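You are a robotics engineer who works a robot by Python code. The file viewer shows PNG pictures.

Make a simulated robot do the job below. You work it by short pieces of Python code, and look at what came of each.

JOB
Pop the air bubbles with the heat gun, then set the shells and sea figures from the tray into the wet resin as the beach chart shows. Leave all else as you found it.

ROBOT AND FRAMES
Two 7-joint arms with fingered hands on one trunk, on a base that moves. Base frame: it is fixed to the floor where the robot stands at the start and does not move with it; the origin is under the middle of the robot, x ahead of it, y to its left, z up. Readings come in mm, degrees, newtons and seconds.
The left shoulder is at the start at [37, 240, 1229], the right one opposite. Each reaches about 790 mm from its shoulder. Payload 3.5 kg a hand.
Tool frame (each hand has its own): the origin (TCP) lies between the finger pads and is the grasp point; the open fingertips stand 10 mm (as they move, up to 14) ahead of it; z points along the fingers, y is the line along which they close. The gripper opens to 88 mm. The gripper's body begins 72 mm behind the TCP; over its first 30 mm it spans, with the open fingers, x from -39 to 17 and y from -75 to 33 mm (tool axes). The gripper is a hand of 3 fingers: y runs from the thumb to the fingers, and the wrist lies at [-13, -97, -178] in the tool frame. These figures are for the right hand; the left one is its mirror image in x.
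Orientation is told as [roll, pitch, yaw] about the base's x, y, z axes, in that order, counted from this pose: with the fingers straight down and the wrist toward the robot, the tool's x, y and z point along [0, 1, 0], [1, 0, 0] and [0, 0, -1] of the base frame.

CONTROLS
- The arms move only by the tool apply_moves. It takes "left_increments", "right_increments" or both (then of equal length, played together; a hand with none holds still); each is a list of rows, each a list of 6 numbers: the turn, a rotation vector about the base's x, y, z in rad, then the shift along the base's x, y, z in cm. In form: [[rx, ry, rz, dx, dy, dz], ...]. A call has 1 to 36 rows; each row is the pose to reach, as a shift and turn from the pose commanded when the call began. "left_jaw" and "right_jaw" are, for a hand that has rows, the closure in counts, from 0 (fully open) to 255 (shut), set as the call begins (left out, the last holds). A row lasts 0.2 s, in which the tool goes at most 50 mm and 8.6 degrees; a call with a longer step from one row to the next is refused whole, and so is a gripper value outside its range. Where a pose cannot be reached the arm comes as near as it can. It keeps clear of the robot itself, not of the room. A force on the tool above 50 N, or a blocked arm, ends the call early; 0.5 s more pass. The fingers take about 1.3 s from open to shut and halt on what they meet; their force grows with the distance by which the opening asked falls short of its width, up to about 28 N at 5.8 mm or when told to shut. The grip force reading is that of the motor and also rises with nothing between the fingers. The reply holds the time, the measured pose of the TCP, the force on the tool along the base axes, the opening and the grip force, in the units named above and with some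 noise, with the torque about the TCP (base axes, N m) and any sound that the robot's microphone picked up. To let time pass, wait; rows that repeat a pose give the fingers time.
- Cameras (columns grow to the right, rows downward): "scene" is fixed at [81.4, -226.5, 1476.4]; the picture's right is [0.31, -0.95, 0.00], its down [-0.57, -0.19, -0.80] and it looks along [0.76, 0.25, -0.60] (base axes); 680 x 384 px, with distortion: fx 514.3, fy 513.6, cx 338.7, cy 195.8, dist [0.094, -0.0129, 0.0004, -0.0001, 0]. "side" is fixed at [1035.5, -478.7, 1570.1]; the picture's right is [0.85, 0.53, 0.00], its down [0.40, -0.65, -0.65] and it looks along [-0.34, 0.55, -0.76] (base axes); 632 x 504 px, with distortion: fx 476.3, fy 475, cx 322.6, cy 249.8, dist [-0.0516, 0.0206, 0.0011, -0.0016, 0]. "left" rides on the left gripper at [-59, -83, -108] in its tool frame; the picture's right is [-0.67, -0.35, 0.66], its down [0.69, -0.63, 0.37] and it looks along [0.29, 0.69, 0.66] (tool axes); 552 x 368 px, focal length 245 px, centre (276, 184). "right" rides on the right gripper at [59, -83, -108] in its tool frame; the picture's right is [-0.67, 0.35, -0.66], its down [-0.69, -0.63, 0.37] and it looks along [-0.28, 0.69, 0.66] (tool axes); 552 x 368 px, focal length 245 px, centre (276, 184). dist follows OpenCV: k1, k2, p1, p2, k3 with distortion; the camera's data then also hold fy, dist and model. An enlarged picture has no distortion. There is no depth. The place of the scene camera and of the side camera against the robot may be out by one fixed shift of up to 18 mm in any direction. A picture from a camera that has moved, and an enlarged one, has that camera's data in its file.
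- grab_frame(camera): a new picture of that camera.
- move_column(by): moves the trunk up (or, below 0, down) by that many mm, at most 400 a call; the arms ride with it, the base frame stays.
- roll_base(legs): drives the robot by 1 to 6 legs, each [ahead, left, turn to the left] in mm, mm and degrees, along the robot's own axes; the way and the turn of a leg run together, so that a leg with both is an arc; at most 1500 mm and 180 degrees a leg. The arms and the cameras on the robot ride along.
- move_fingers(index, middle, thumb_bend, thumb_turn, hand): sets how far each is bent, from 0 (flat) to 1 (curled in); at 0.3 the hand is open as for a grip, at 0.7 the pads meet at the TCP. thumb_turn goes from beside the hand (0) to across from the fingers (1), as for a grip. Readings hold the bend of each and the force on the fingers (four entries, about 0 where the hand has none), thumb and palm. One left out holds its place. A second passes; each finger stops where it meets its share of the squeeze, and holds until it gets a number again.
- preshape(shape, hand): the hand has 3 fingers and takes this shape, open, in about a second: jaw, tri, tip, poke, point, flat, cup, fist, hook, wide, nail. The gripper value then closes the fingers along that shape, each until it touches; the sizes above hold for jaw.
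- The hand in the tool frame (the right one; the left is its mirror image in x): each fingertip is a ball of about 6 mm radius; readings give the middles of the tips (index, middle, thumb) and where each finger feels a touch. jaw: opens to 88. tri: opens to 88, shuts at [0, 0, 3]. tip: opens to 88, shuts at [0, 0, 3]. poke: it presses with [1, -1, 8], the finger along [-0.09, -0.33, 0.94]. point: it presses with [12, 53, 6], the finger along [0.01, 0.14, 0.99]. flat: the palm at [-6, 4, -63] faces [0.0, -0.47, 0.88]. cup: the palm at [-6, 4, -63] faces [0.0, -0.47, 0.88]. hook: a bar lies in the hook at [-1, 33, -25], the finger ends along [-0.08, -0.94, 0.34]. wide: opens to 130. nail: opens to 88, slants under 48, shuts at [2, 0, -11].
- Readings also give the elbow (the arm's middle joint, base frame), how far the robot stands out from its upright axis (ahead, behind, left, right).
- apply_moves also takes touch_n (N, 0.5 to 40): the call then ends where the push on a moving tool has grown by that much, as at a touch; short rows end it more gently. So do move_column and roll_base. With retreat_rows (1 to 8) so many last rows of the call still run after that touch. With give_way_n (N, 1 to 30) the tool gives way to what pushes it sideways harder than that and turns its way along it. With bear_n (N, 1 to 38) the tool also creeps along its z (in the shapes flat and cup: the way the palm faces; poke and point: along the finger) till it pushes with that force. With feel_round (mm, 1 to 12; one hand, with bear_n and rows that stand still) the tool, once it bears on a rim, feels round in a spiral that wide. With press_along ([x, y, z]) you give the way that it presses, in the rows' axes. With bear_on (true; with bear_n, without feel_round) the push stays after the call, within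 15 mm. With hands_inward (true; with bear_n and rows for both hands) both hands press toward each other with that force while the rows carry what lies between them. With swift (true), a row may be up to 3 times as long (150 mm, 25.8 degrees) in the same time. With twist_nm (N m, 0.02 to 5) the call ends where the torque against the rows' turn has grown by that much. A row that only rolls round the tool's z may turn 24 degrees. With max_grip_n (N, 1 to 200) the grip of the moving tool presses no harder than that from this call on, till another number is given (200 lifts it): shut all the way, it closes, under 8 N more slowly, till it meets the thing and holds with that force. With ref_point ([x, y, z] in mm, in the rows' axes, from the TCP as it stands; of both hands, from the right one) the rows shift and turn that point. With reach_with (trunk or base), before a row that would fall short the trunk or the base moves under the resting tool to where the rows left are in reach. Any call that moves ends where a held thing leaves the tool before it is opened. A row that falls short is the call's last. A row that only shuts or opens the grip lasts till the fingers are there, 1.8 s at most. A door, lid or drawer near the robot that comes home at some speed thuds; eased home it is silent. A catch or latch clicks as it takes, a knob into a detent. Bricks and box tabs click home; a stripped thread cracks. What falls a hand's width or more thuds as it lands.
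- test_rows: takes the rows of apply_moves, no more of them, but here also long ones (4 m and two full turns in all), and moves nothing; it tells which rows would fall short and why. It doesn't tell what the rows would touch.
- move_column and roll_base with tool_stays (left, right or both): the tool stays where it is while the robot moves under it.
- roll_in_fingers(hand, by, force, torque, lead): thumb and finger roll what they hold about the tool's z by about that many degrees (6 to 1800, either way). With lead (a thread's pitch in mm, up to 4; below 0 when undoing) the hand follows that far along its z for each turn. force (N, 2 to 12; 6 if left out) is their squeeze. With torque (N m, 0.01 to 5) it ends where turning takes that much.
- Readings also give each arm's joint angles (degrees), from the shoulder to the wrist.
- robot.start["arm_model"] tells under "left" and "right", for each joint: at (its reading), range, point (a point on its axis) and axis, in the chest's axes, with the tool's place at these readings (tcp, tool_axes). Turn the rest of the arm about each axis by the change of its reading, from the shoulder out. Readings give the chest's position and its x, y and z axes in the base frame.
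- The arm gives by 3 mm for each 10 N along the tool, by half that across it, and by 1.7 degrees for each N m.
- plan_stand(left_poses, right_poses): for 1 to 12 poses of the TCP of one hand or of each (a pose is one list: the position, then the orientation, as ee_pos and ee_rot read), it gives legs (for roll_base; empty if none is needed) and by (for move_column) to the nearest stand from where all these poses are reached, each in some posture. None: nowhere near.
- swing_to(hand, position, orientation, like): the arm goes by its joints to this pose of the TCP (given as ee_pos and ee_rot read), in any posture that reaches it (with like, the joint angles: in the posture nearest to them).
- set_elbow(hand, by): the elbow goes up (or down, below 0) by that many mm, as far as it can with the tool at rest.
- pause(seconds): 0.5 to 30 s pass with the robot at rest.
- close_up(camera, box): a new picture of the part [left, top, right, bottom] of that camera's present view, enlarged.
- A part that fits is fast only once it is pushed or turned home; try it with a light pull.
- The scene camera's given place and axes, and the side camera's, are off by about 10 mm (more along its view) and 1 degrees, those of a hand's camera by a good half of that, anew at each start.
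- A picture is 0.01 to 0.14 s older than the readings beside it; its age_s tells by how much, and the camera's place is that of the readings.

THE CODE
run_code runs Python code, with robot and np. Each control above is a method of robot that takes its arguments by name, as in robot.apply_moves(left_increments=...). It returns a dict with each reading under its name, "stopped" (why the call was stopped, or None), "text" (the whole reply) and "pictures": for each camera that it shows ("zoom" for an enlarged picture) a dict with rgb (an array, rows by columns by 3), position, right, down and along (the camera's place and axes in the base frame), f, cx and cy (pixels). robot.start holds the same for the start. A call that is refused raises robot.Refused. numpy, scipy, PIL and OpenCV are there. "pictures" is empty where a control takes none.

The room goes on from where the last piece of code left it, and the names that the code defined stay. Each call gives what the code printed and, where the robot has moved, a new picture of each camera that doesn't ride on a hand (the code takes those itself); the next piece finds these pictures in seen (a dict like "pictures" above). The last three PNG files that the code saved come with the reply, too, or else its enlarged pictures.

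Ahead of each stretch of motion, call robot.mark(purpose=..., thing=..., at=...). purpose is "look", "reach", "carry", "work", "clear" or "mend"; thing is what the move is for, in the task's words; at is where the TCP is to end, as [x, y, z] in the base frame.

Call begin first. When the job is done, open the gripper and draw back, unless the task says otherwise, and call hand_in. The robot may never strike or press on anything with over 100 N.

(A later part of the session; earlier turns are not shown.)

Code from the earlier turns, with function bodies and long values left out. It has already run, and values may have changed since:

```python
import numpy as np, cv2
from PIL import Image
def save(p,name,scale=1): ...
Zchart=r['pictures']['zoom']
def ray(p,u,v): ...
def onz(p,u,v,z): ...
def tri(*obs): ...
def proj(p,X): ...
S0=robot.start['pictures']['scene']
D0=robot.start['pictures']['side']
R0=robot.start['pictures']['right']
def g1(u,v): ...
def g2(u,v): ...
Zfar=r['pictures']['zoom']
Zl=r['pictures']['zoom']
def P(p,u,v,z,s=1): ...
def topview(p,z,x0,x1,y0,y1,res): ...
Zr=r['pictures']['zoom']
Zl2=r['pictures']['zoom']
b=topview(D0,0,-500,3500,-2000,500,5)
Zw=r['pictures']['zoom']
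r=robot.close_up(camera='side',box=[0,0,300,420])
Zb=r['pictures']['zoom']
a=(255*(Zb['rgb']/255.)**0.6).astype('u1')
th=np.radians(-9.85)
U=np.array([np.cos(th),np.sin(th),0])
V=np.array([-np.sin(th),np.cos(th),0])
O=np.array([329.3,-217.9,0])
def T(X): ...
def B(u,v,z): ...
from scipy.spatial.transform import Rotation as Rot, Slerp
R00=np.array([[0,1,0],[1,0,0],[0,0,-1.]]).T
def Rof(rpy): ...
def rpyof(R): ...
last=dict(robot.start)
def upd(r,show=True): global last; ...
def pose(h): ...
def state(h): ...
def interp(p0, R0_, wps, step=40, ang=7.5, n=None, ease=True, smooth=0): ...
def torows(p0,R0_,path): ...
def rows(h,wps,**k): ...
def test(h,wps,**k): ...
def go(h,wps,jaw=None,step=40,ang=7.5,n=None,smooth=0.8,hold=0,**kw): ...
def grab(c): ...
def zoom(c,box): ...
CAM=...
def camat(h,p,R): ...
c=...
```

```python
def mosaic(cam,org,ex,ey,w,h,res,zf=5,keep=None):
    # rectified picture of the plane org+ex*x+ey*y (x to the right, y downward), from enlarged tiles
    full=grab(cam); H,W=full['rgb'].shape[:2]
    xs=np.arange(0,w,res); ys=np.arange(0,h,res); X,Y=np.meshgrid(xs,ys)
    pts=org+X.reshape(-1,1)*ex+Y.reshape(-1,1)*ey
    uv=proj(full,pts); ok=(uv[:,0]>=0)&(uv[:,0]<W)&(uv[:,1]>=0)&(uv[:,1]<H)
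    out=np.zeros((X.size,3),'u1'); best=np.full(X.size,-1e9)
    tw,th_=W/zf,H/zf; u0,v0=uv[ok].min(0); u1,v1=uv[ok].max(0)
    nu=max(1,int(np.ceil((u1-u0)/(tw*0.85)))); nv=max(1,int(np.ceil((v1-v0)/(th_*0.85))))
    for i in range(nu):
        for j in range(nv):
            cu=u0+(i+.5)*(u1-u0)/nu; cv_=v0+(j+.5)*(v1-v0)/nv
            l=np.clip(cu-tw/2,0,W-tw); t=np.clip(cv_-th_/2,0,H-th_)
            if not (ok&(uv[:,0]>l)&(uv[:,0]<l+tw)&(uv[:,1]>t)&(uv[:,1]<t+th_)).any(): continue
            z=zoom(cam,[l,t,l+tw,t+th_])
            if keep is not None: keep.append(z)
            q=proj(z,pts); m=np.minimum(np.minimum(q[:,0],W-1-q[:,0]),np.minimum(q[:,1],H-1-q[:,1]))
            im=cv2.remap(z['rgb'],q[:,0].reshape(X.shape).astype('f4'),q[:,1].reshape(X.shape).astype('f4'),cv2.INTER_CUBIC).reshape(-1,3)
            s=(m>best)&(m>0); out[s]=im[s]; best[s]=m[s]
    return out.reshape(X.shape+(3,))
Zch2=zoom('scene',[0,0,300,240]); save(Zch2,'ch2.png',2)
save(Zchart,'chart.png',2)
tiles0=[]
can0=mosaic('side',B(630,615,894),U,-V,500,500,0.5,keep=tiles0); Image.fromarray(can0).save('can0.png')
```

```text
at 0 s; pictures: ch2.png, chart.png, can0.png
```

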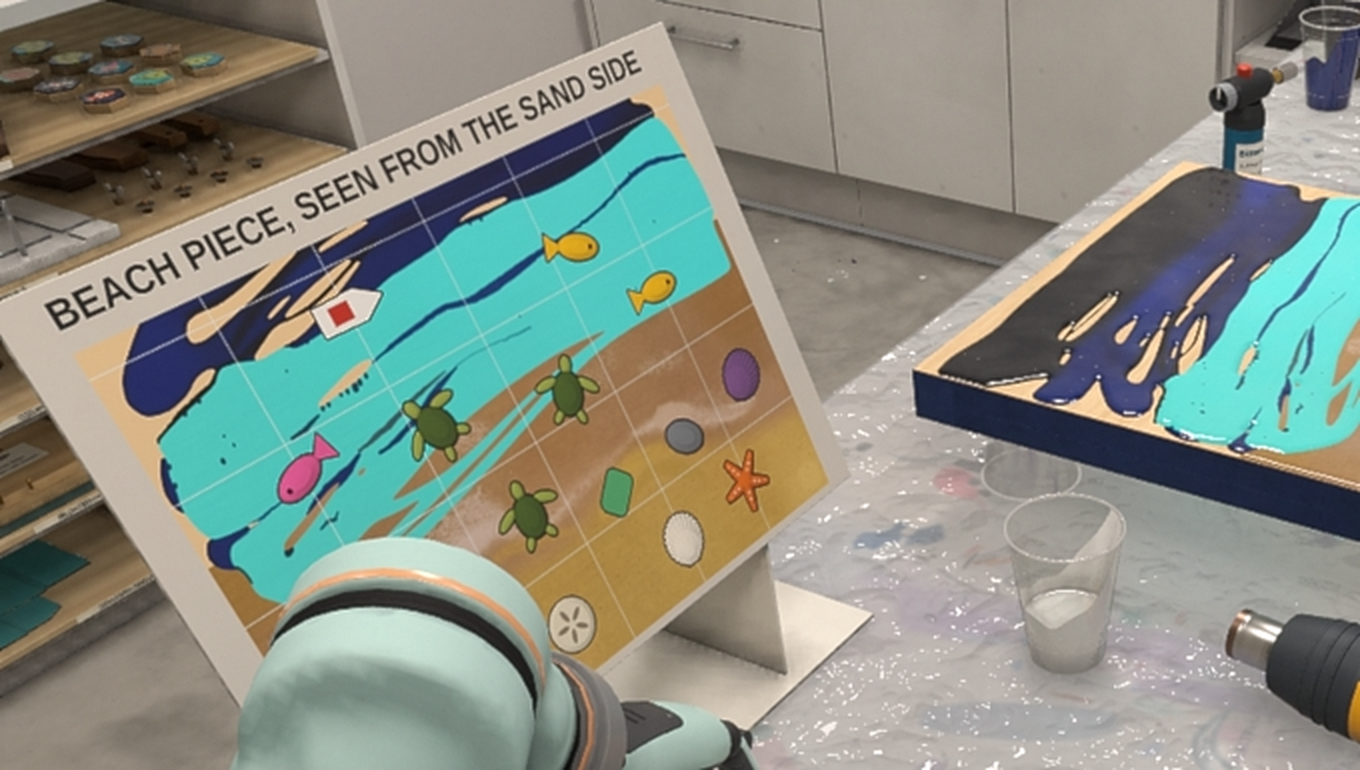

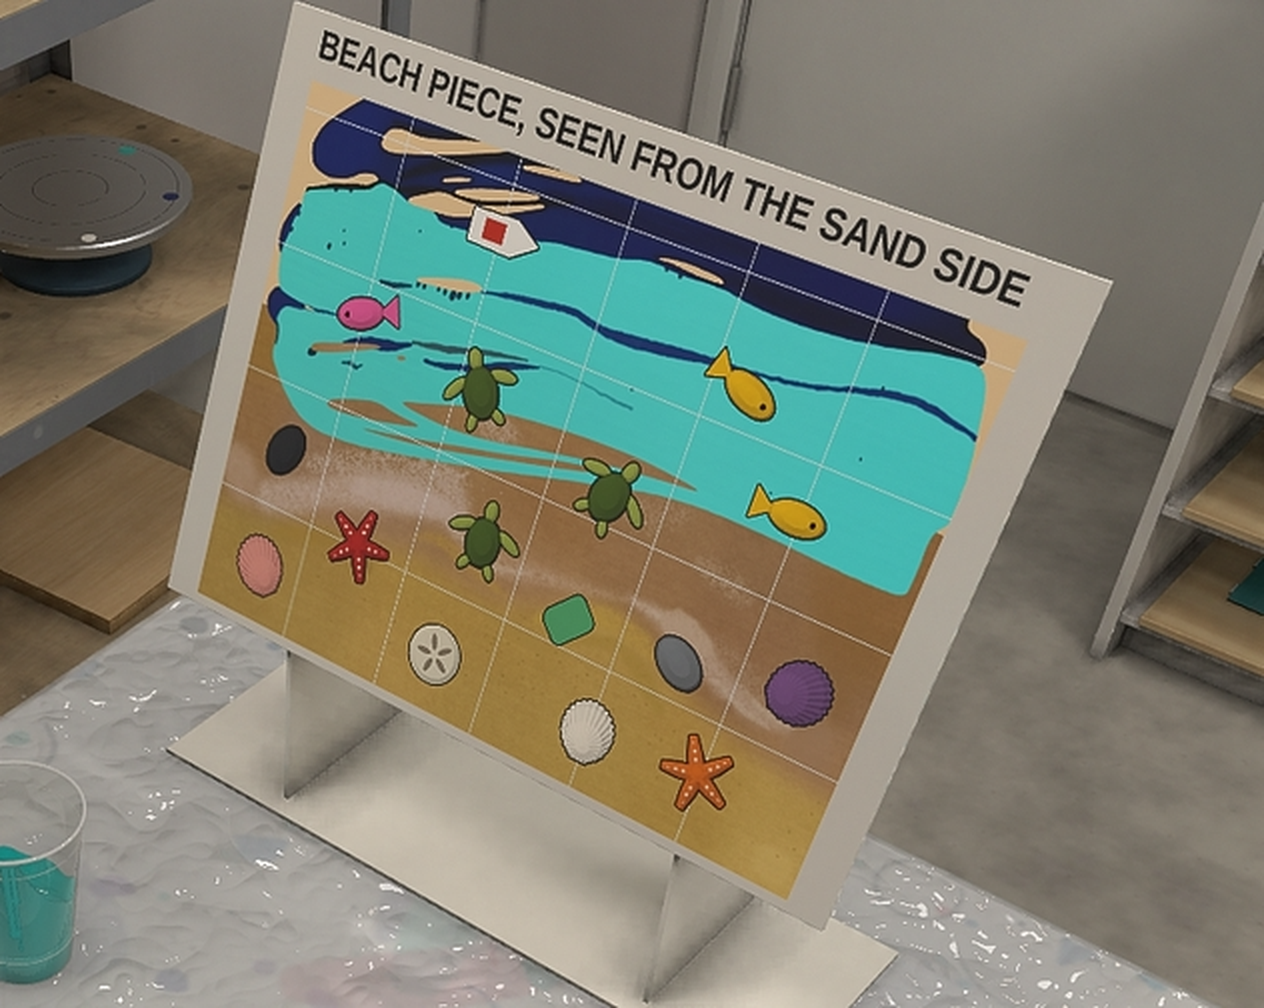

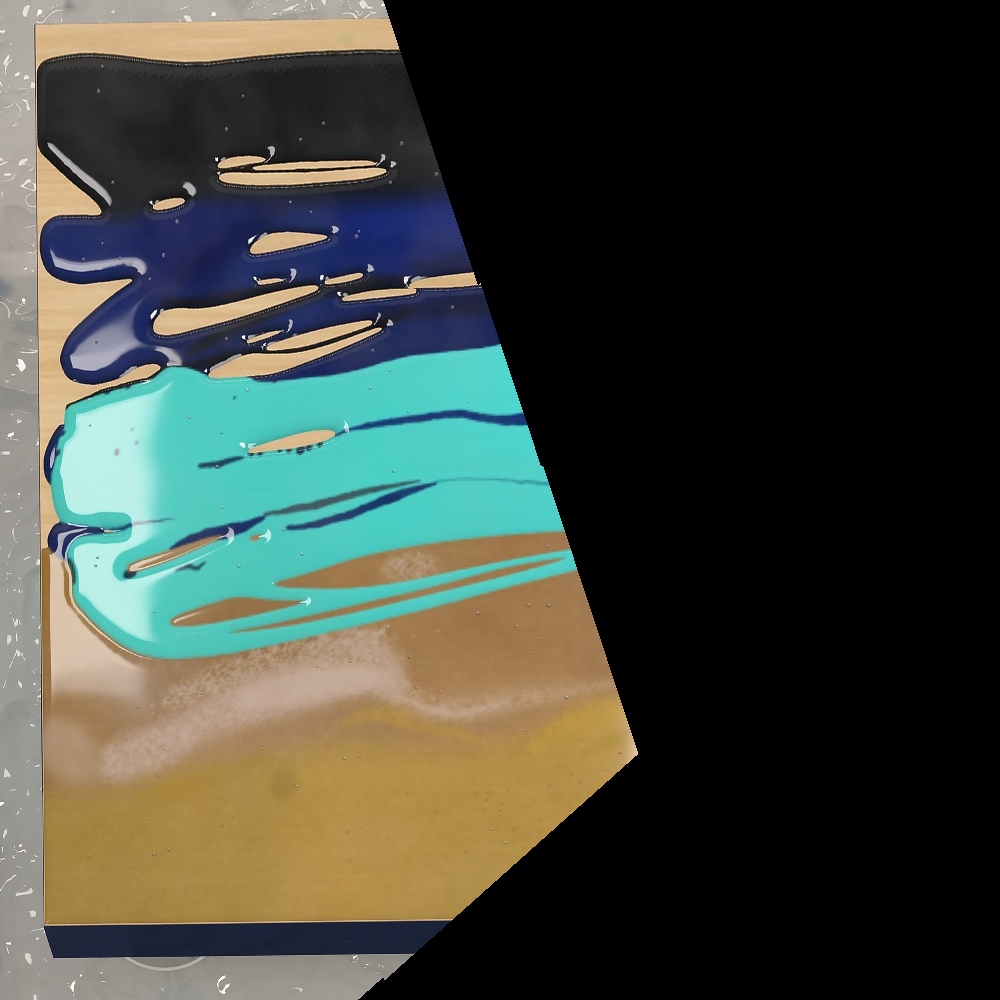

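```python
cs=[(311,81),(1028,343),(789,900),(198,592)]
Hm=cv2.getPerspectiveTransform(np.float32(cs)/2,np.float32([(0,0),(457.2,0),(457.2,324),(0,324)]))
# plane of the chart from the side camera: solve pose with homography, then high zoom mosaic
K=np.array([[Zchart['f'],0,Zchart['cx']],[0,Zchart['f'],Zchart['cy']],[0,0,1]])
Hi=np.linalg.inv(K)@np.linalg.inv(Hm); 
print('aspect check',np.linalg.norm(Hi[:,0]),np.linalg.norm(Hi[:,1]),Hi[:,0]@Hi[:,1]/np.linalg.norm(Hi[:,0])/np.linalg.norm(Hi[:,1]))
Hi/=np.linalg.norm(Hi[:,0]); Rc=np.stack([Zchart['right'],Zchart['down'],Zchart['along']],1)
ex=Rc@Hi[:,0]; ey=Rc@Hi[:,1]; org=Zchart['position']+Rc@Hi[:,2]; print(ex,ey,org,np.linalg.norm(ey))
chart=mosaic('side',org-20*ex-20*ey,ex,ey,497.2,364,0.4); Image.fromarray(chart).save('chartflat.png')
tiles1=[]
can1=mosaic('scene',B(630,615,894),U,-V,500,500,0.5,keep=tiles1); Image.fromarray(can1).save('can1.png')
```

```text
aspect check 0.0007602726974608562 0.0007498661107263975 0.0012296068920490569
[ 1.  -0.2  0. ] [-0.  -0.3 -0.9] [ 427.   591.9 1048.7] 0.9863262996224773
at 0 s; pictures: chartflat.png, can1.png
```

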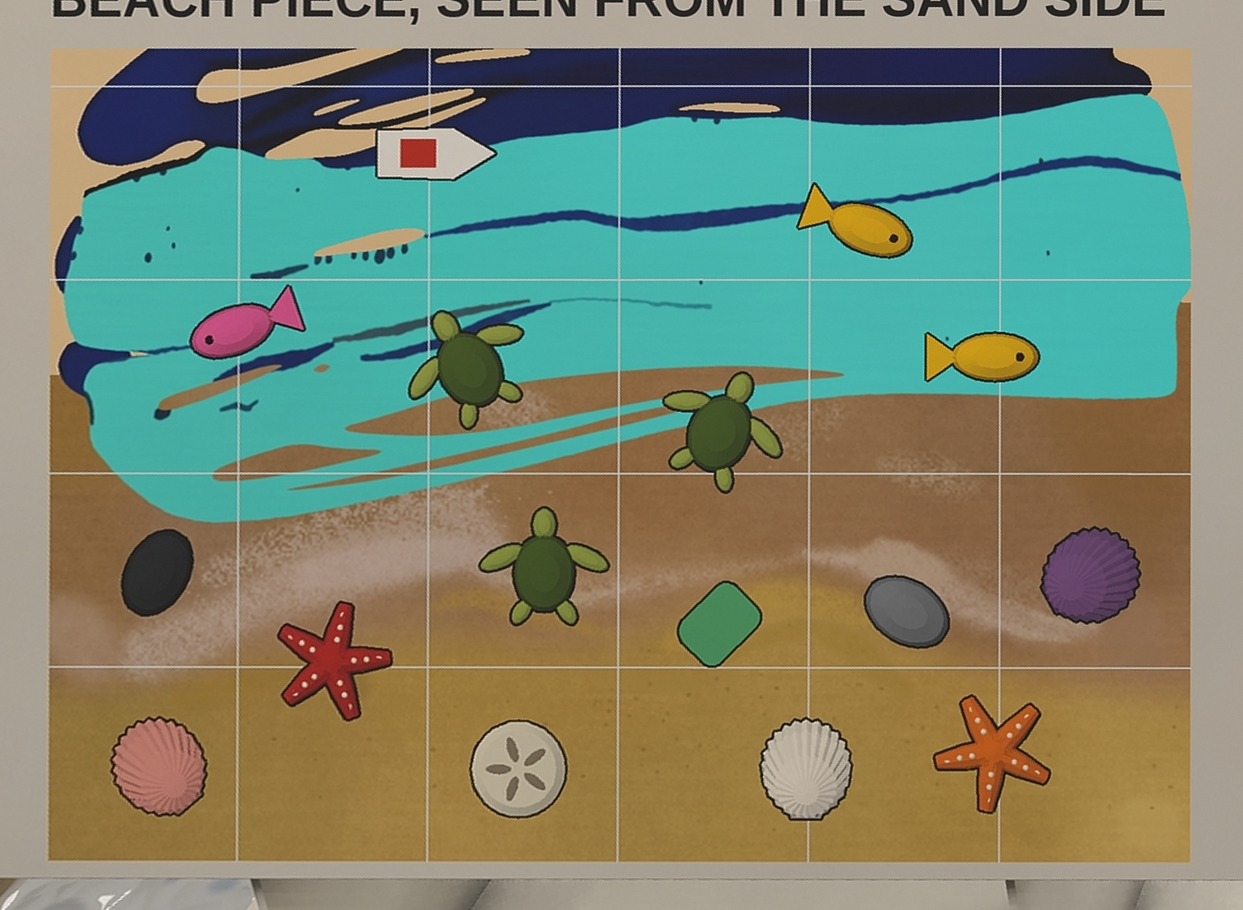

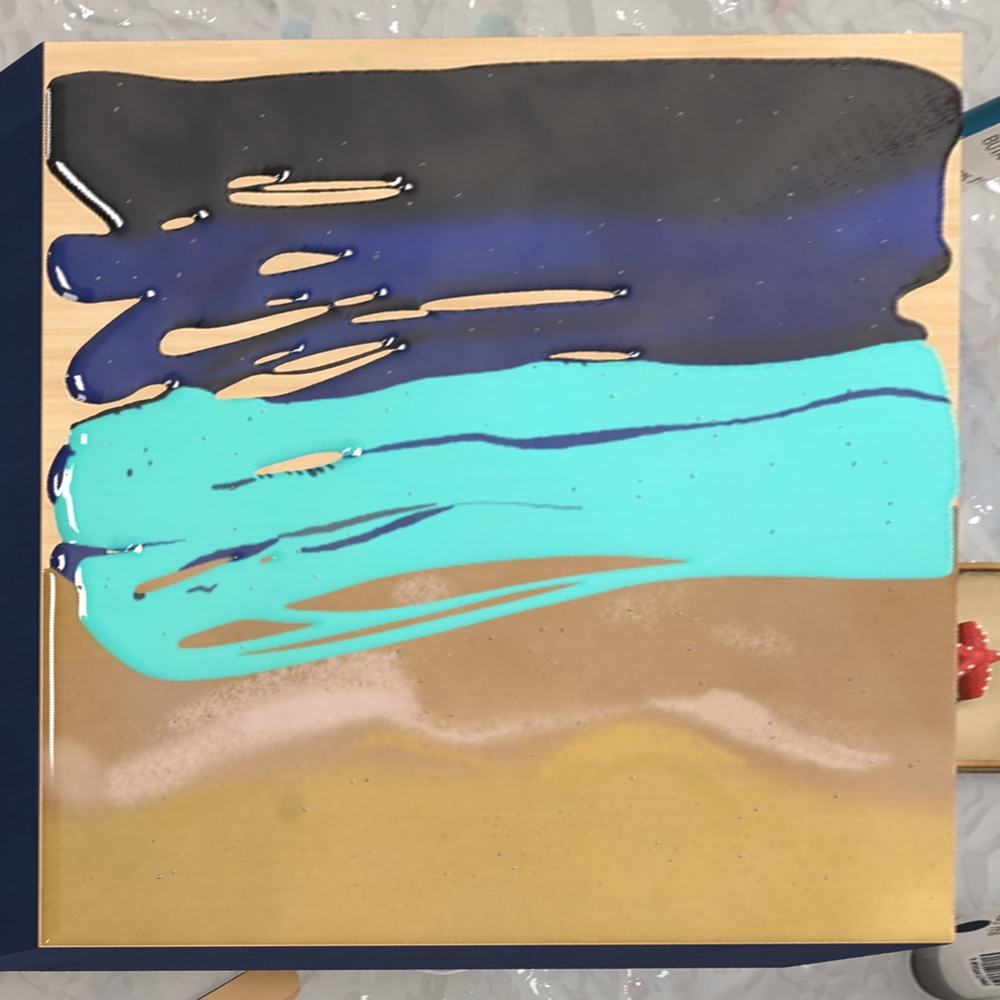

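```python
robot.mark(purpose='look',thing='the way round the table to the sand side',at=[370,-340,1060])
go('right',[((370,-340,1060),Rof((0,0,-85)))])
R1=grab('right'); a=(255*(R1['rgb']/255.)**0.7).astype('u1'); Image.fromarray(a).resize((1380,920),Image.LANCZOS).save('r.png')
print(last['stands out'],last['chest position'])
```

```text
t 4.4 stopped None
right {'ee_pos': [376.1, -336.2, 1055.6], 'ee_rot': [0.0, -0.2, -79.0], 'wrist_force': [1.4, -0.2, 0.7], 'torque': [0.01, -0.01, -0.03], 'width': 87.7, 'grasp_force': 0.1, 'joint angles': [37.6, -13.2, 20.6, 129.8, 7.1, -165.1, 96.0], 'elbow': [208.8, -159.2, 990.5]}
[521.0, 258.0, 306.0, 402.0] [-9.0, -0.4, 1230.0]
at 4 s; pictures: scene, side, r.png
```

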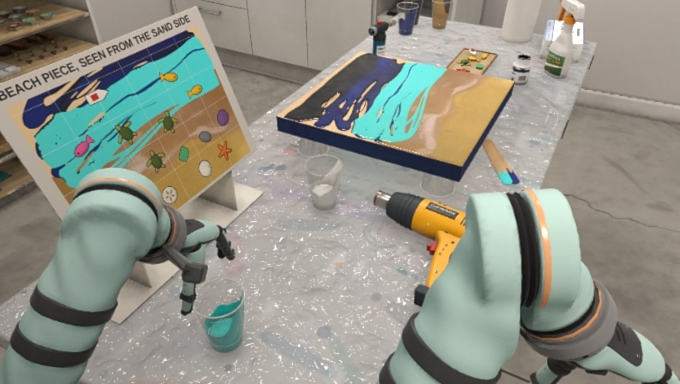

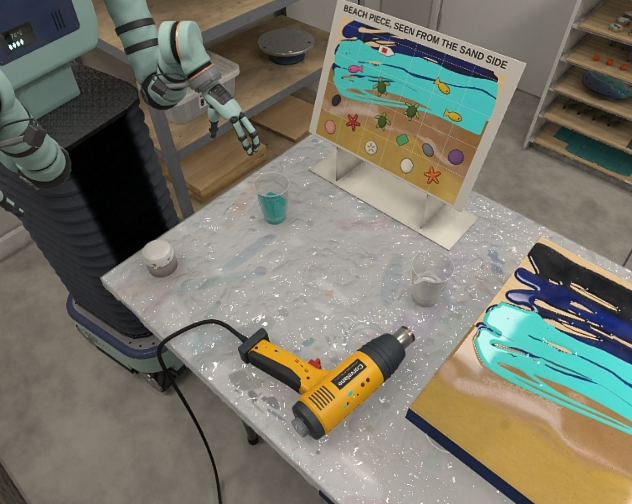

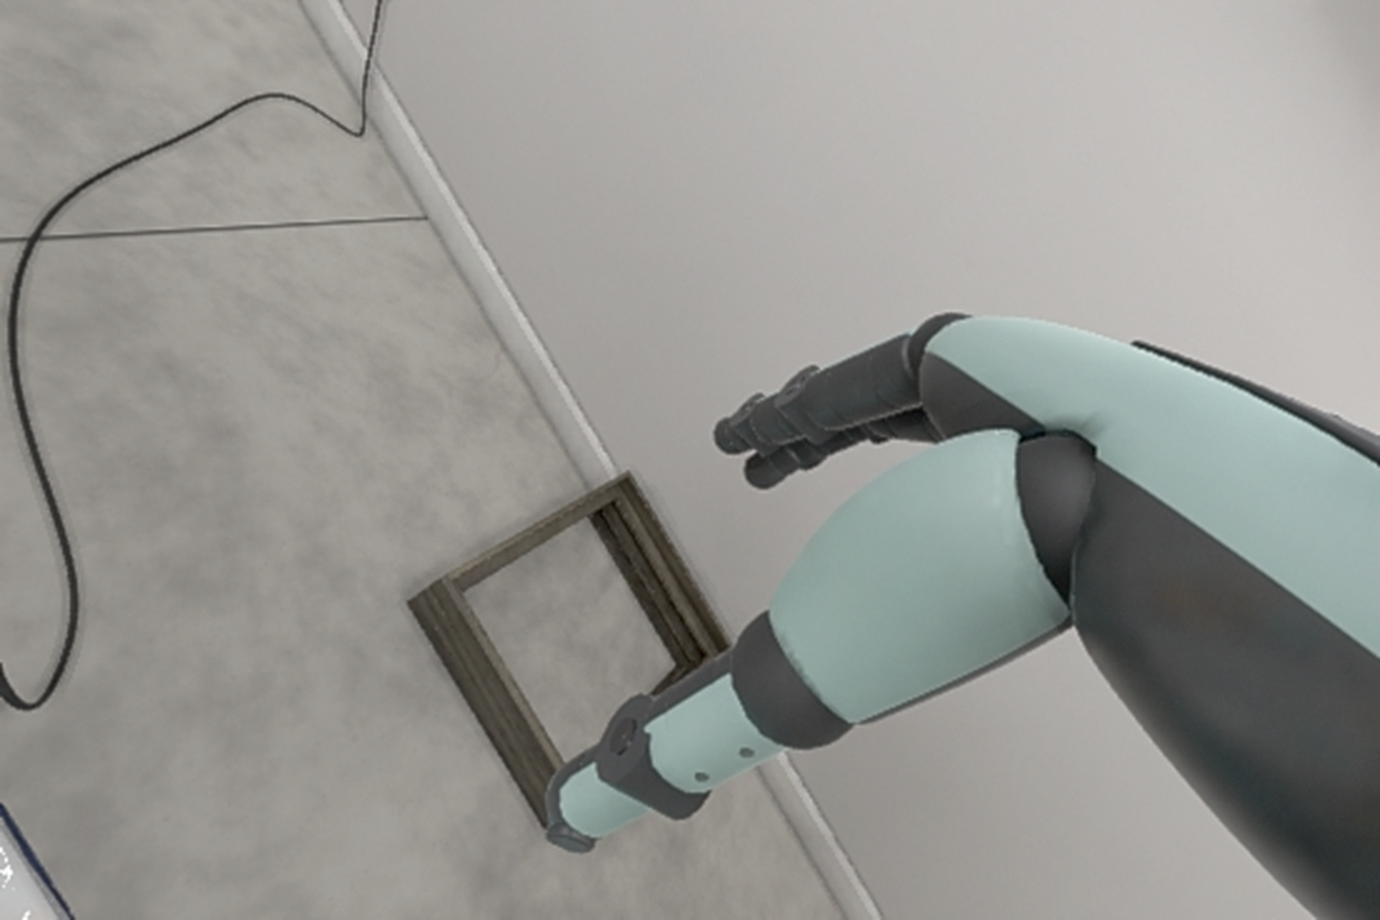

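```python
print(last['text'])
for n,uv,z in [('frame corner',(408,602),0),('frame edge',(545,828),0),('wall',(430,220),0),('wall',(300,5),0),('wall',(845,915),0),('wall',(585,485),0),('cord',(30,707),5),('cord',(15,320),5),('cord',(275,95),5),('cord',(360,133),5),('table',(5,805),785),('table',(75,918),785)]:
    print(n,T(P(R1,*uv,z,2.5)))
for z in (100,130,160,200): print(z,T(P(R1,445,578,z,2.5)),T(P(R1,630,472,z,2.5)))
D1=grab('side')
Zb=zoom('side',[30,150,230,410]); a=(255*(Zb['rgb']/255.)**0.6).astype('u1'); Image.fromarray(a).resize((1264,1008),Image.LANCZOS).save('b.png')
Zb2=zoom('side',[0,0,220,240]); a=(255*(Zb2['rgb']/255.)**0.6).astype('u1'); Image.fromarray(a).resize((1264,1008),Image.LANCZOS).save('b2.png')
```

```text
t: 4.4
left_ee_pos: [457.2, 95.4, 973.3]
left_ee_rot: [0.1, 0.1, -0.1]
left_wrist_force: [0.4, 0.1, -0.1]
left_torque: [0.0, -0.03, -0.04]
left_width: 87.7
left_grasp_force: 0.0
left_shape: jaw
left_bend: [0.3, 0.3, 0.3, 0.97]
left_finger forces: [0.0, 0.1, 0.0, 0.0, 0.0, 0.0]
left_fingertips: [[-4.9, 49.1, 2.0], [9.2, 49.8, 3.0], [0.2, -49.5, 0.9]]
left_joint angles: [25.2, -7.0, -13.1, 117.4, 32.8, -129.8, 61.0]
left_elbow: [158.3, 185.6, 957.8]
right_ee_pos: [376.1, -336.2, 1055.6]
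right_ee_rot: [0.0, -0.2, -79.0]
right_wrist_force: [1.4, -0.2, 0.7]
right_torque: [0.01, -0.01, -0.03]
right_width: 87.7
right_grasp_force: 0.1
right_shape: jaw
right_bend: [0.3, 0.3, 0.3, 0.97]
right_finger forces: [0.0, 0.0, 0.1, 0.1, 0.1, 0.0]
right_fingertips: [[5.0, 48.8, 1.9], [-8.9, 50.1, 2.9], [0.5, -49.9, 1.2]]
right_joint angles: [37.6, -13.2, 20.6, 129.8, 7.1, -165.1, 96.0]
right_elbow: [208.8, -159.2, 990.5]
right hand out of reach, approached as far as the arm can: row 12 (row 12: the arm would meet the robot's body; short by 5.0 mm and 3.0 degrees)
right joints allow a turn about the tool's z of: [0.0, -50.0]
trunk travel left (down, up): [-305.0, 150.0]
robot x, y, heading: [2.9, -0.3, -0.1]
stands out: [521.0, 258.0, 306.0, 402.0]
chest position: [-9.0, -0.4, 1230.0]
chest axes: [[0.998, 0.0, -0.0629], [0.0, 1.0, 0.0002], [0.0629, -0.0002, 0.998]]
frame corner [ 108.1 -469.6    0. ]
frame edge [-375.2 -472.3    0. ]
wall [ 875.5 -961.8    0. ]
wall [1460.7 -953.4    0. ]
wall [-1098.4  -975.9     0. ]
wall [ 141.1 -958.5    0. ]
cord [228.2 -16.7   5. ]
cord [ 748.1 -199.6    5. ]
cord [1190.4 -766.6    5. ]
cord [1106.6 -910.1    5. ]
table [106.3   6.2 785. ]
table [ 55.2   6.1 785. ]
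100 [ 111.  -503.6  100. ] [  113.  -1013.8   100. ]
130 [ 110.4 -489.7  130. ] [ 112.4 -985.5  130. ]
160 [ 109.9 -475.7  160. ] [ 111.8 -957.1  160. ]
200 [ 109.2 -457.1  200. ] [ 111.  -919.2  200. ]
at 4 s; pictures: b.png, b2.png
```

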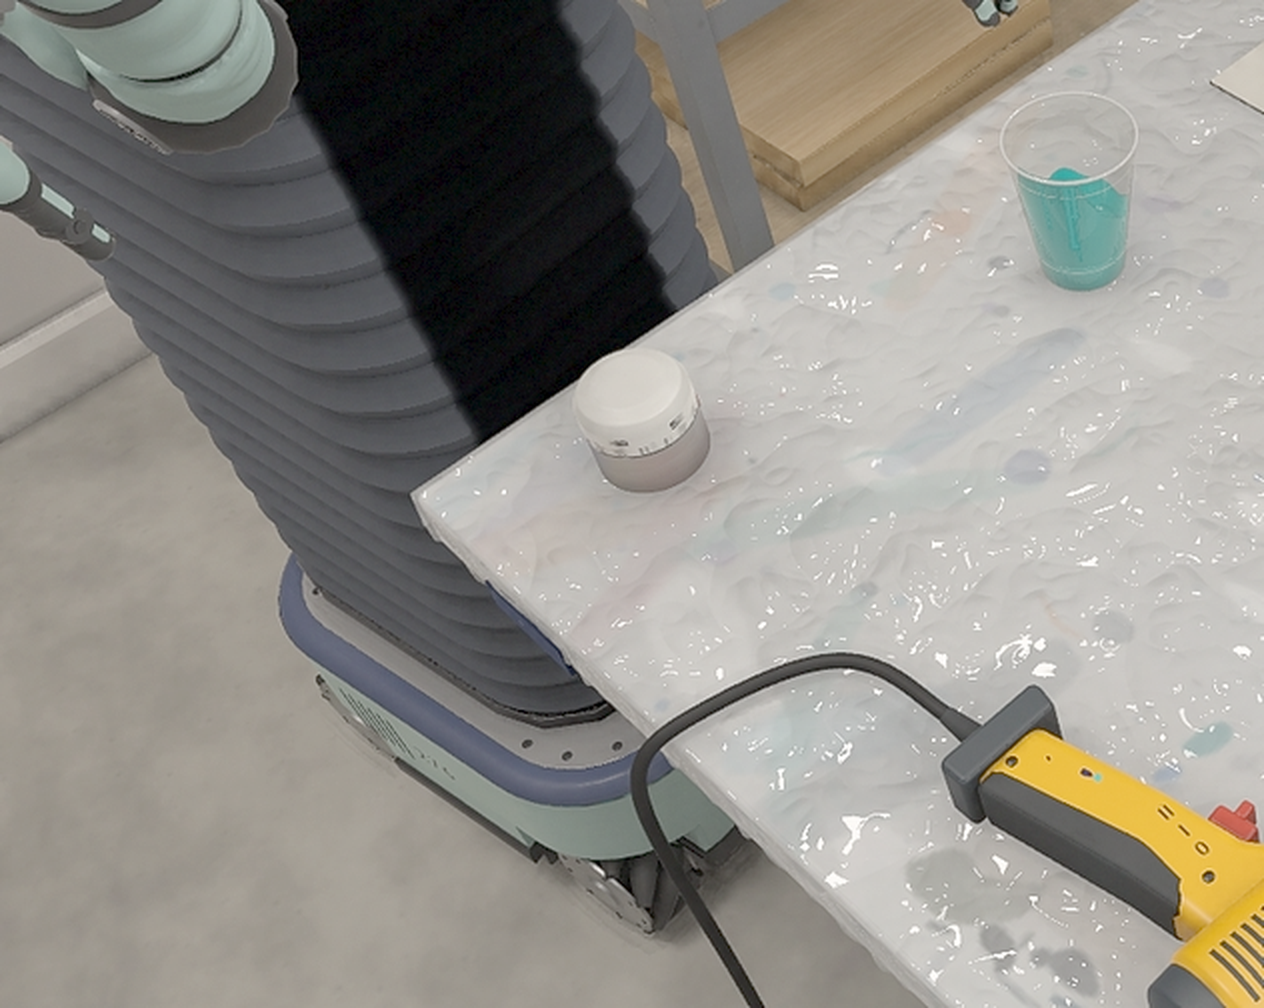

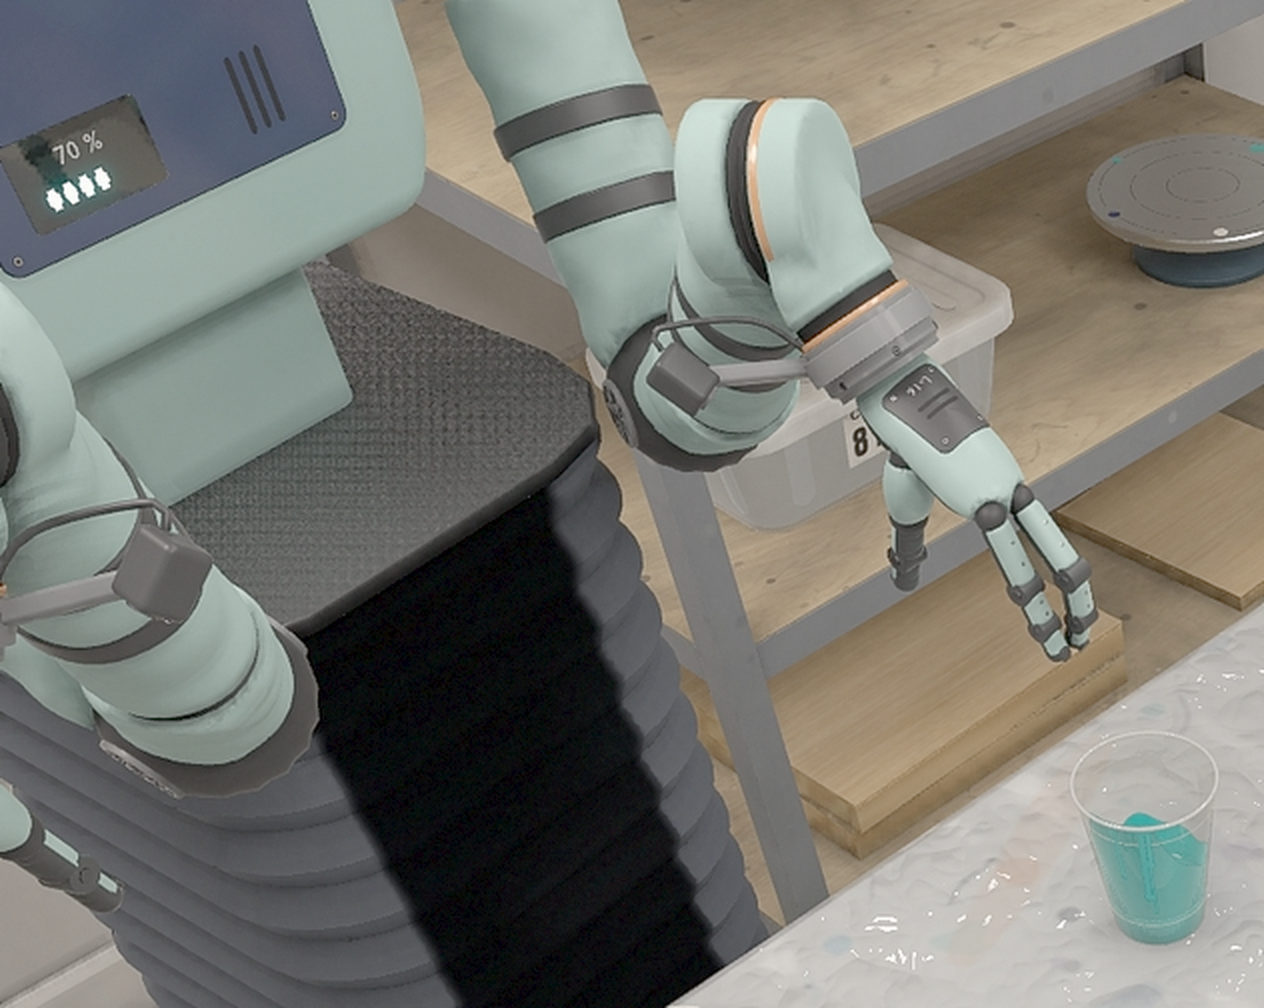

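```python
for n,uv,zs in [('front wheel bottom',(640,932),[0,20]),('front wheel hub',(603,888),[60,76]),('rear wheel',(322,682),[80,120]),('bumper side',(450,745),[200,230,260]),('bumper side rear',(300,640),[200,230,260]),('bumper front',(660,790),[200,230,260]),('bellows foot side',(420,660),[230,260,290]),('bellows foot front',(600,718),[230,260,290]),('skirt',(470,812),[30,50,80])]:
    print(n,[P(Zb,*uv,z,2) for z in zs])
for n,uv,zs in [('plate front l',(548,482),[880,900,920,940]),('plate front r',(300,632),[880,900,920,940]),('plate left',(540,345),[880,900,920,940]),('plate left',(325,260),[880,900,920,940])]:
    print(n,[P(Zb2,*uv,z,2) for z in zs])
print('back wall',T(P(Zb,0,440,0,2)),T(P(Zb,150,355,0,2)))
print('shelf post',[T(P(Zb2,810,900,z,2)) for z in (0,50,100,200)])
print('shelf board',[T(P(Zb2,862,857,z,2)) for z in (0,50,100,200)],[T(P(Zb2,1240,610,z,2)) for z in (0,50,100,200)])
print('table far corner',T(P(Zchart,178,597,785,2)),T(P(Zchart,1150,1005,785,2)))
print('rack',T(P(Zchart,1100,655,0,2)))
```

```text
front wheel bottom [array([ 188.8, -190.5,   -0. ]), array([ 199.6, -194.1,   20. ])]
front wheel hub [array([ 163.9, -189. ,   60. ]), array([ 173.1, -192. ,   76. ])]
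rear wheel [array([-203.6, -183.2,   80. ]), array([-170.3, -191.2,  120. ])]
bumper side [array([  39.4, -190.9,  200. ]), array([  61.2, -197.2,  230. ]), array([  83. , -203.5,  260. ])]
bumper side rear [array([-155.6, -188.5,  200. ]), array([-129.5, -194.8,  230. ]), array([-103.5, -201.2,  260. ])]
bumper front [array([ 221.4, -127.5,  200. ]), array([ 239.3, -135.2,  230. ]), array([ 257.1, -142.9,  260. ])]
bellows foot side [array([ -24.9, -153.6,  230. ]), array([  -1.2, -160.9,  260. ]), array([  22.5, -168.1,  290. ])]
bellows foot front [array([ 148.6, -112.6,  230. ]), array([ 168.4, -120.8,  260. ]), array([ 188.3, -129. ,  290. ])]
skirt [array([ -13.8, -194.2,   30. ]), array([  -0.2, -197.9,   50. ]), array([  20.3, -203.4,   80. ])]
plate front l [array([ 50.5, 151.6, 880. ]), array([ 79. , 133.4, 900. ]), array([107.6, 115.1, 920. ]), array([136.1,  96.8, 940. ])]
plate front r [array([ 44.1, -30.3, 880. ]), array([ 72.9, -43.3, 900. ]), array([101.6, -56.3, 920. ]), array([130.3, -69.3, 940. ])]
plate left [array([-77.9, 264.1, 880. ]), array([-45.6, 242.6, 900. ]), array([-13.4, 221. , 920. ]), array([ 18.9, 199.5, 940. ])]
plate left [array([-297.7,  264.6,  880. ]), array([-259.,  243.,  900.]), array([-220.4,  221.5,  920. ]), array([-181.7,  199.9,  940. ])]
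back wall [-1152.6  -129.5     0. ] [-1150.     42.4     0. ]
shelf post [array([-764.2,  618.9,    0. ]), array([-716.3,  594.8,   50. ]), array([-668.4,  570.8,  100. ]), array([-572.6,  522.7,  200. ])]
shelf board [array([-775.6,  703.3,    0. ]), array([-727.3,  676.5,   50. ]), array([-679.1,  649.8,  100. ]), array([-582.5,  596.3,  200. ])] [array([-773.1, 1334.7,    0. ]), array([-724.9, 1287.8,   50. ]), array([-676.7, 1241. ,  100. ]), array([-580.3, 1147.3,  200. ])]
table far corner [ -9.9 656.7 785. ] [616.5 735.1 785. ]
rack [ 179.9 2127.5    0. ]
at 4 s; pictures: none, as the robot has not moved
```

```python
def legs_to(targets,start=None):
    x,y,h=start if start is not None else last['robot x, y, heading']; out=[]
    for (u,v,hr) in targets:
        X=B(u,v,0); H=hr-9.75; t=np.radians(H-h); a=np.radians(h)
        d=np.array([[np.cos(a),np.sin(a)],[-np.sin(a),np.cos(a)]])@(X[:2]-[x,y])
        Vm=np.eye(2) if abs(t)<1e-6 else np.array([[np.sin(t),-(1-np.cos(t))],[1-np.cos(t),np.sin(t)]])/t
        l=np.linalg.solve(Vm,d); out.append([float(l[0]),float(l[1]),float(H-h)]); x,y,h=X[0],X[1],H
    return out
def where():
    x,y,h=last['robot x, y, heading']; print('robot uv',T([x,y,0])[:2],'heading rel',round(h+9.75,2),'stands',last['stands out'])
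lg=legs_to([(-290,-232,0)]); print(lg)
robot.mark(purpose='reach',thing='heat gun (drive round to the sand side of the table)',at=[float(x) for x in B(167,-137,973)])
r=upd(robot.roll_base(legs=lg)); print(r['text']); where()
for k,v in r['pictures'].items(): print(k,v['position'])
```

```text
[[35.07078201818882, -395.48836786795937, -9.65]]
t 7.4 stopped None
t: 7.4
left_ee_pos: [467.1, -382.4, 974.5]
left_ee_rot: [0.2, 0.1, -9.6]
left_wrist_force: [0.3, -0.4, -1.0]
left_torque: [0.01, -0.04, -0.01]
left_width: 87.7
left_grasp_force: 0.1
left_shape: jaw
left_bend: [0.3, 0.3, 0.3, 0.97]
left_finger forces: [0.0, 0.1, 0.0, 0.0, 0.1, 0.0]
left_fingertips: [[-4.9, 49.1, 2.0], [9.2, 49.8, 3.0], [0.2, -49.5, 0.9]]
left_joint angles: [25.2, -7.0, -13.1, 117.4, 32.8, -129.8, 61.0]
left_elbow: [188.7, -243.2, 957.7]
right_ee_pos: [315.5, -798.0, 1054.4]
right_ee_rot: [0.1, -0.2, -88.7]
right_wrist_force: [-0.8, 0.5, -0.6]
right_torque: [0.03, -0.03, 0.0]
right_width: 87.7
right_grasp_force: 0.0
right_shape: jaw
right_bend: [0.3, 0.3, 0.3, 0.97]
right_finger forces: [0.0, 0.0, 0.2, 0.0, 0.0, 0.0]
right_fingertips: [[5.0, 48.8, 1.9], [-8.9, 50.1, 2.9], [0.5, -49.9, 1.2]]
right_joint angles: [37.5, -13.1, 20.6, 129.8, 7.1, -165.1, 96.0]
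right_elbow: [180.9, -593.7, 992.2]
trunk travel left (down, up): [-305.0, 150.0]
robot x, y, heading: [3.2, -397.8, -9.5]
stands out: [521.0, 259.0, 305.0, 404.0]
chest position: [-7.0, -400.8, 1229.7]
chest axes: [[0.9838, -0.1677, -0.0631], [0.1681, 0.9858, 0.0012], [0.062, -0.0118, 0.998]]
robot uv [-290.5 -233. ] heading rel 0.25 stands [521.0, 259.0, 305.0, 404.0]
at 7 s; pictures: scene, side
```

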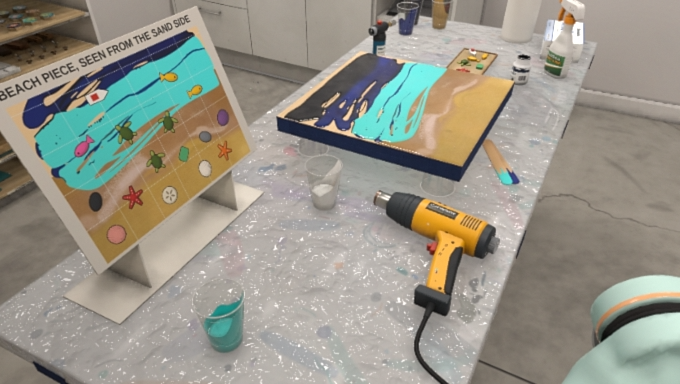

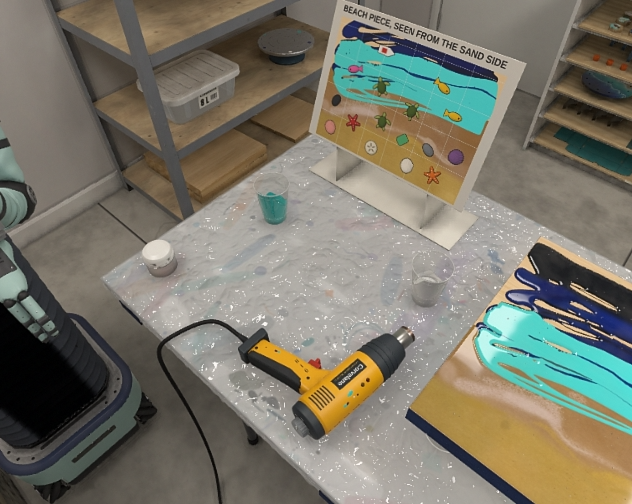

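```python
Zb=zoom('side',[0,320,230,504]); a=(255*(Zb['rgb']/255.)**0.55).astype('u1'); Image.fromarray(a).resize((1264,1008),Image.LANCZOS).save('b.png')
L2=grab('left'); R2=grab('right')
def draw(p,lines,s=2,g=0.75):
    a=(255*(p['rgb']/255.)**g).astype('u1'); a=cv2.resize(a,None,fx=s,fy=s,interpolation=cv2.INTER_CUBIC)
    for A,Bb,col in lines:
        pts=np.linspace(A,Bb,30); ok=((pts-p['position'])@p['along'])>20
        q=(proj(p,pts)[ok]+0.5)*s-0.5
        for x,y in q:
            if abs(x)<5000 and abs(y)<5000: cv2.circle(a,(int(round(x)),int(round(y))),1,col,-1)
    return a
ln=[(B(0,0,785),B(1000,0,785),(255,0,0)),(B(0,0,785),B(0,700,785),(255,0,0)),(B(-400,-470,0),B(110,-470,0),(0,255,0)),(B(110,-470,0),B(110,-950,0),(0,255,0))]
Image.fromarray(draw(L2,ln)).save('l.png'); Image.fromarray(draw(R2,ln)).save('r.png')
```

```text
at 7 s; pictures: b.png, l.png, r.png
```

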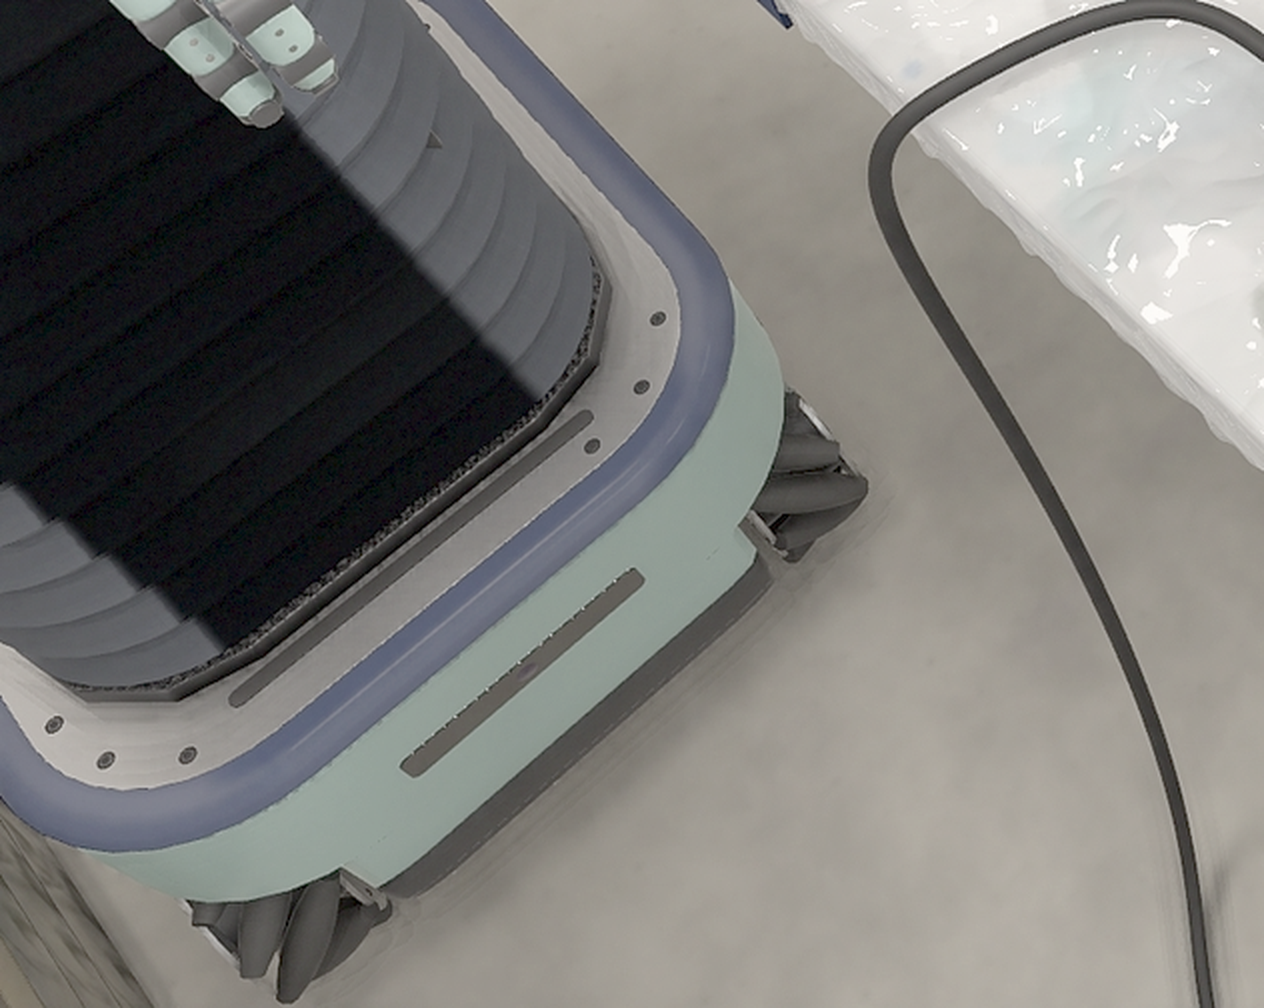

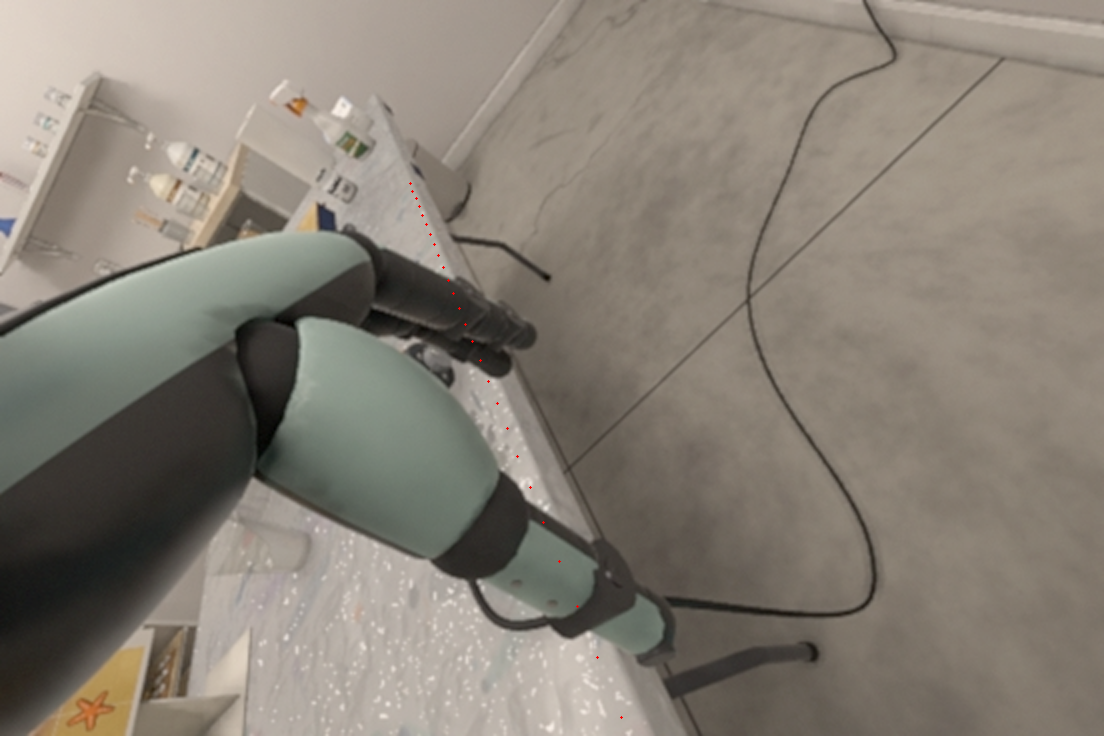

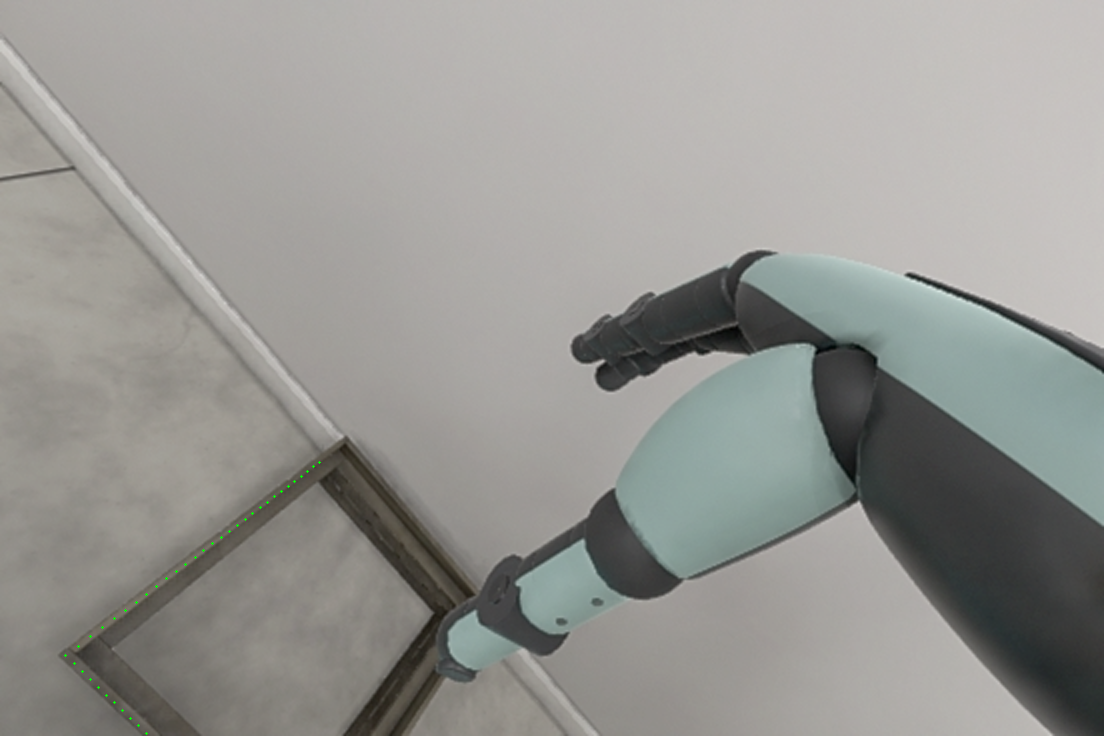

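```python
for n,uv,z in [('frames',(158,1005),0),('frames',(60,850),0),('R wheel outer',(240,972),10),('R wheel outer',(192,915),60),('L wheel outer',(866,485),10),('L wheel outer',(800,395),60),('bumper L',(620,130),235),('bellows foot L',(520,140),262),('light c',(527,672),140),('cord floor',(1200,950),5)]:
    print(n,T(P(Zb,*uv,z,2)))
for z in (785,775,765): print(z,T(P(L2,545,470,z,2)),T(P(L2,640,680,z,2)),T(P(L2,372,100,z,2)),T(P(R1,5,805,z,2.5)),T(P(Zr,330,238,z,1.5)),T(P(Zr,620,35,z,1.5)))
print('leg',T(P(L2,812,652,0,2)),T(P(L2,548,278,0,2)))
```

```text
frames [-143.1 -481.8   -0. ]
frames [-263.6 -481.6    0. ]
R wheel outer [-119.4 -441.3   10. ]
R wheel outer [-138.5 -435.3   60. ]
L wheel outer [-90.5 -43.7  10. ]
L wheel outer [-142.5  -40.1   60. ]
bumper L [-259.6  -26.7  235. ]
bellows foot L [-276.9  -71.2  262. ]
light c [ -72.7 -238.   140. ]
cord floor [270.4 -76.7   5. ]
785 [311.5 -20.7 785. ] [147.5 -22.9 785. ] [1633.5   13.1  785. ] [106.3   6.2 785. ] [180.3   4.7 785. ] [494.1  10.9 785. ]
775 [319.3 -14.7 775. ] [149.7 -17.  775. ] [1685.7   20.3  775. ] [106.7   6.6 775. ] [184.6   5.5 775. ] [509.7  12.  775. ]
765 [327.1  -8.6 765. ] [152. -11. 765.] [1737.9   27.4  765. ] [107.1   7.1 765. ] [188.9   6.3 765. ] [525.3  13.  765. ]
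leg [205.   92.2   0. ] [1566.9  108.4    0. ]
at 7 s; pictures: none, as the robot has not moved
```

```python
Zd=zoom('side',[275,385,355,449]); Zs=zoom('side',[270,335,350,399]); 
Zd2=zoom('scene',[420,205,520,262]); Zs2=zoom('scene',[390,220,490,277])
Image.fromarray(np.hstack([Zd['rgb'],Zs['rgb']])).save('a.png'); Image.fromarray(np.hstack([Zd2['rgb'],Zs2['rgb']])).save('b.png')
gs=mosaic('side',B(300,330,822),U,-V,320,330,0.4); gc=mosaic('scene',B(300,330,822),U,-V,320,330,0.4)
Image.fromarray(np.hstack([gs,gc])).save('g.png')
```

```text
at 7 s; pictures: a.png, b.png, g.png
```

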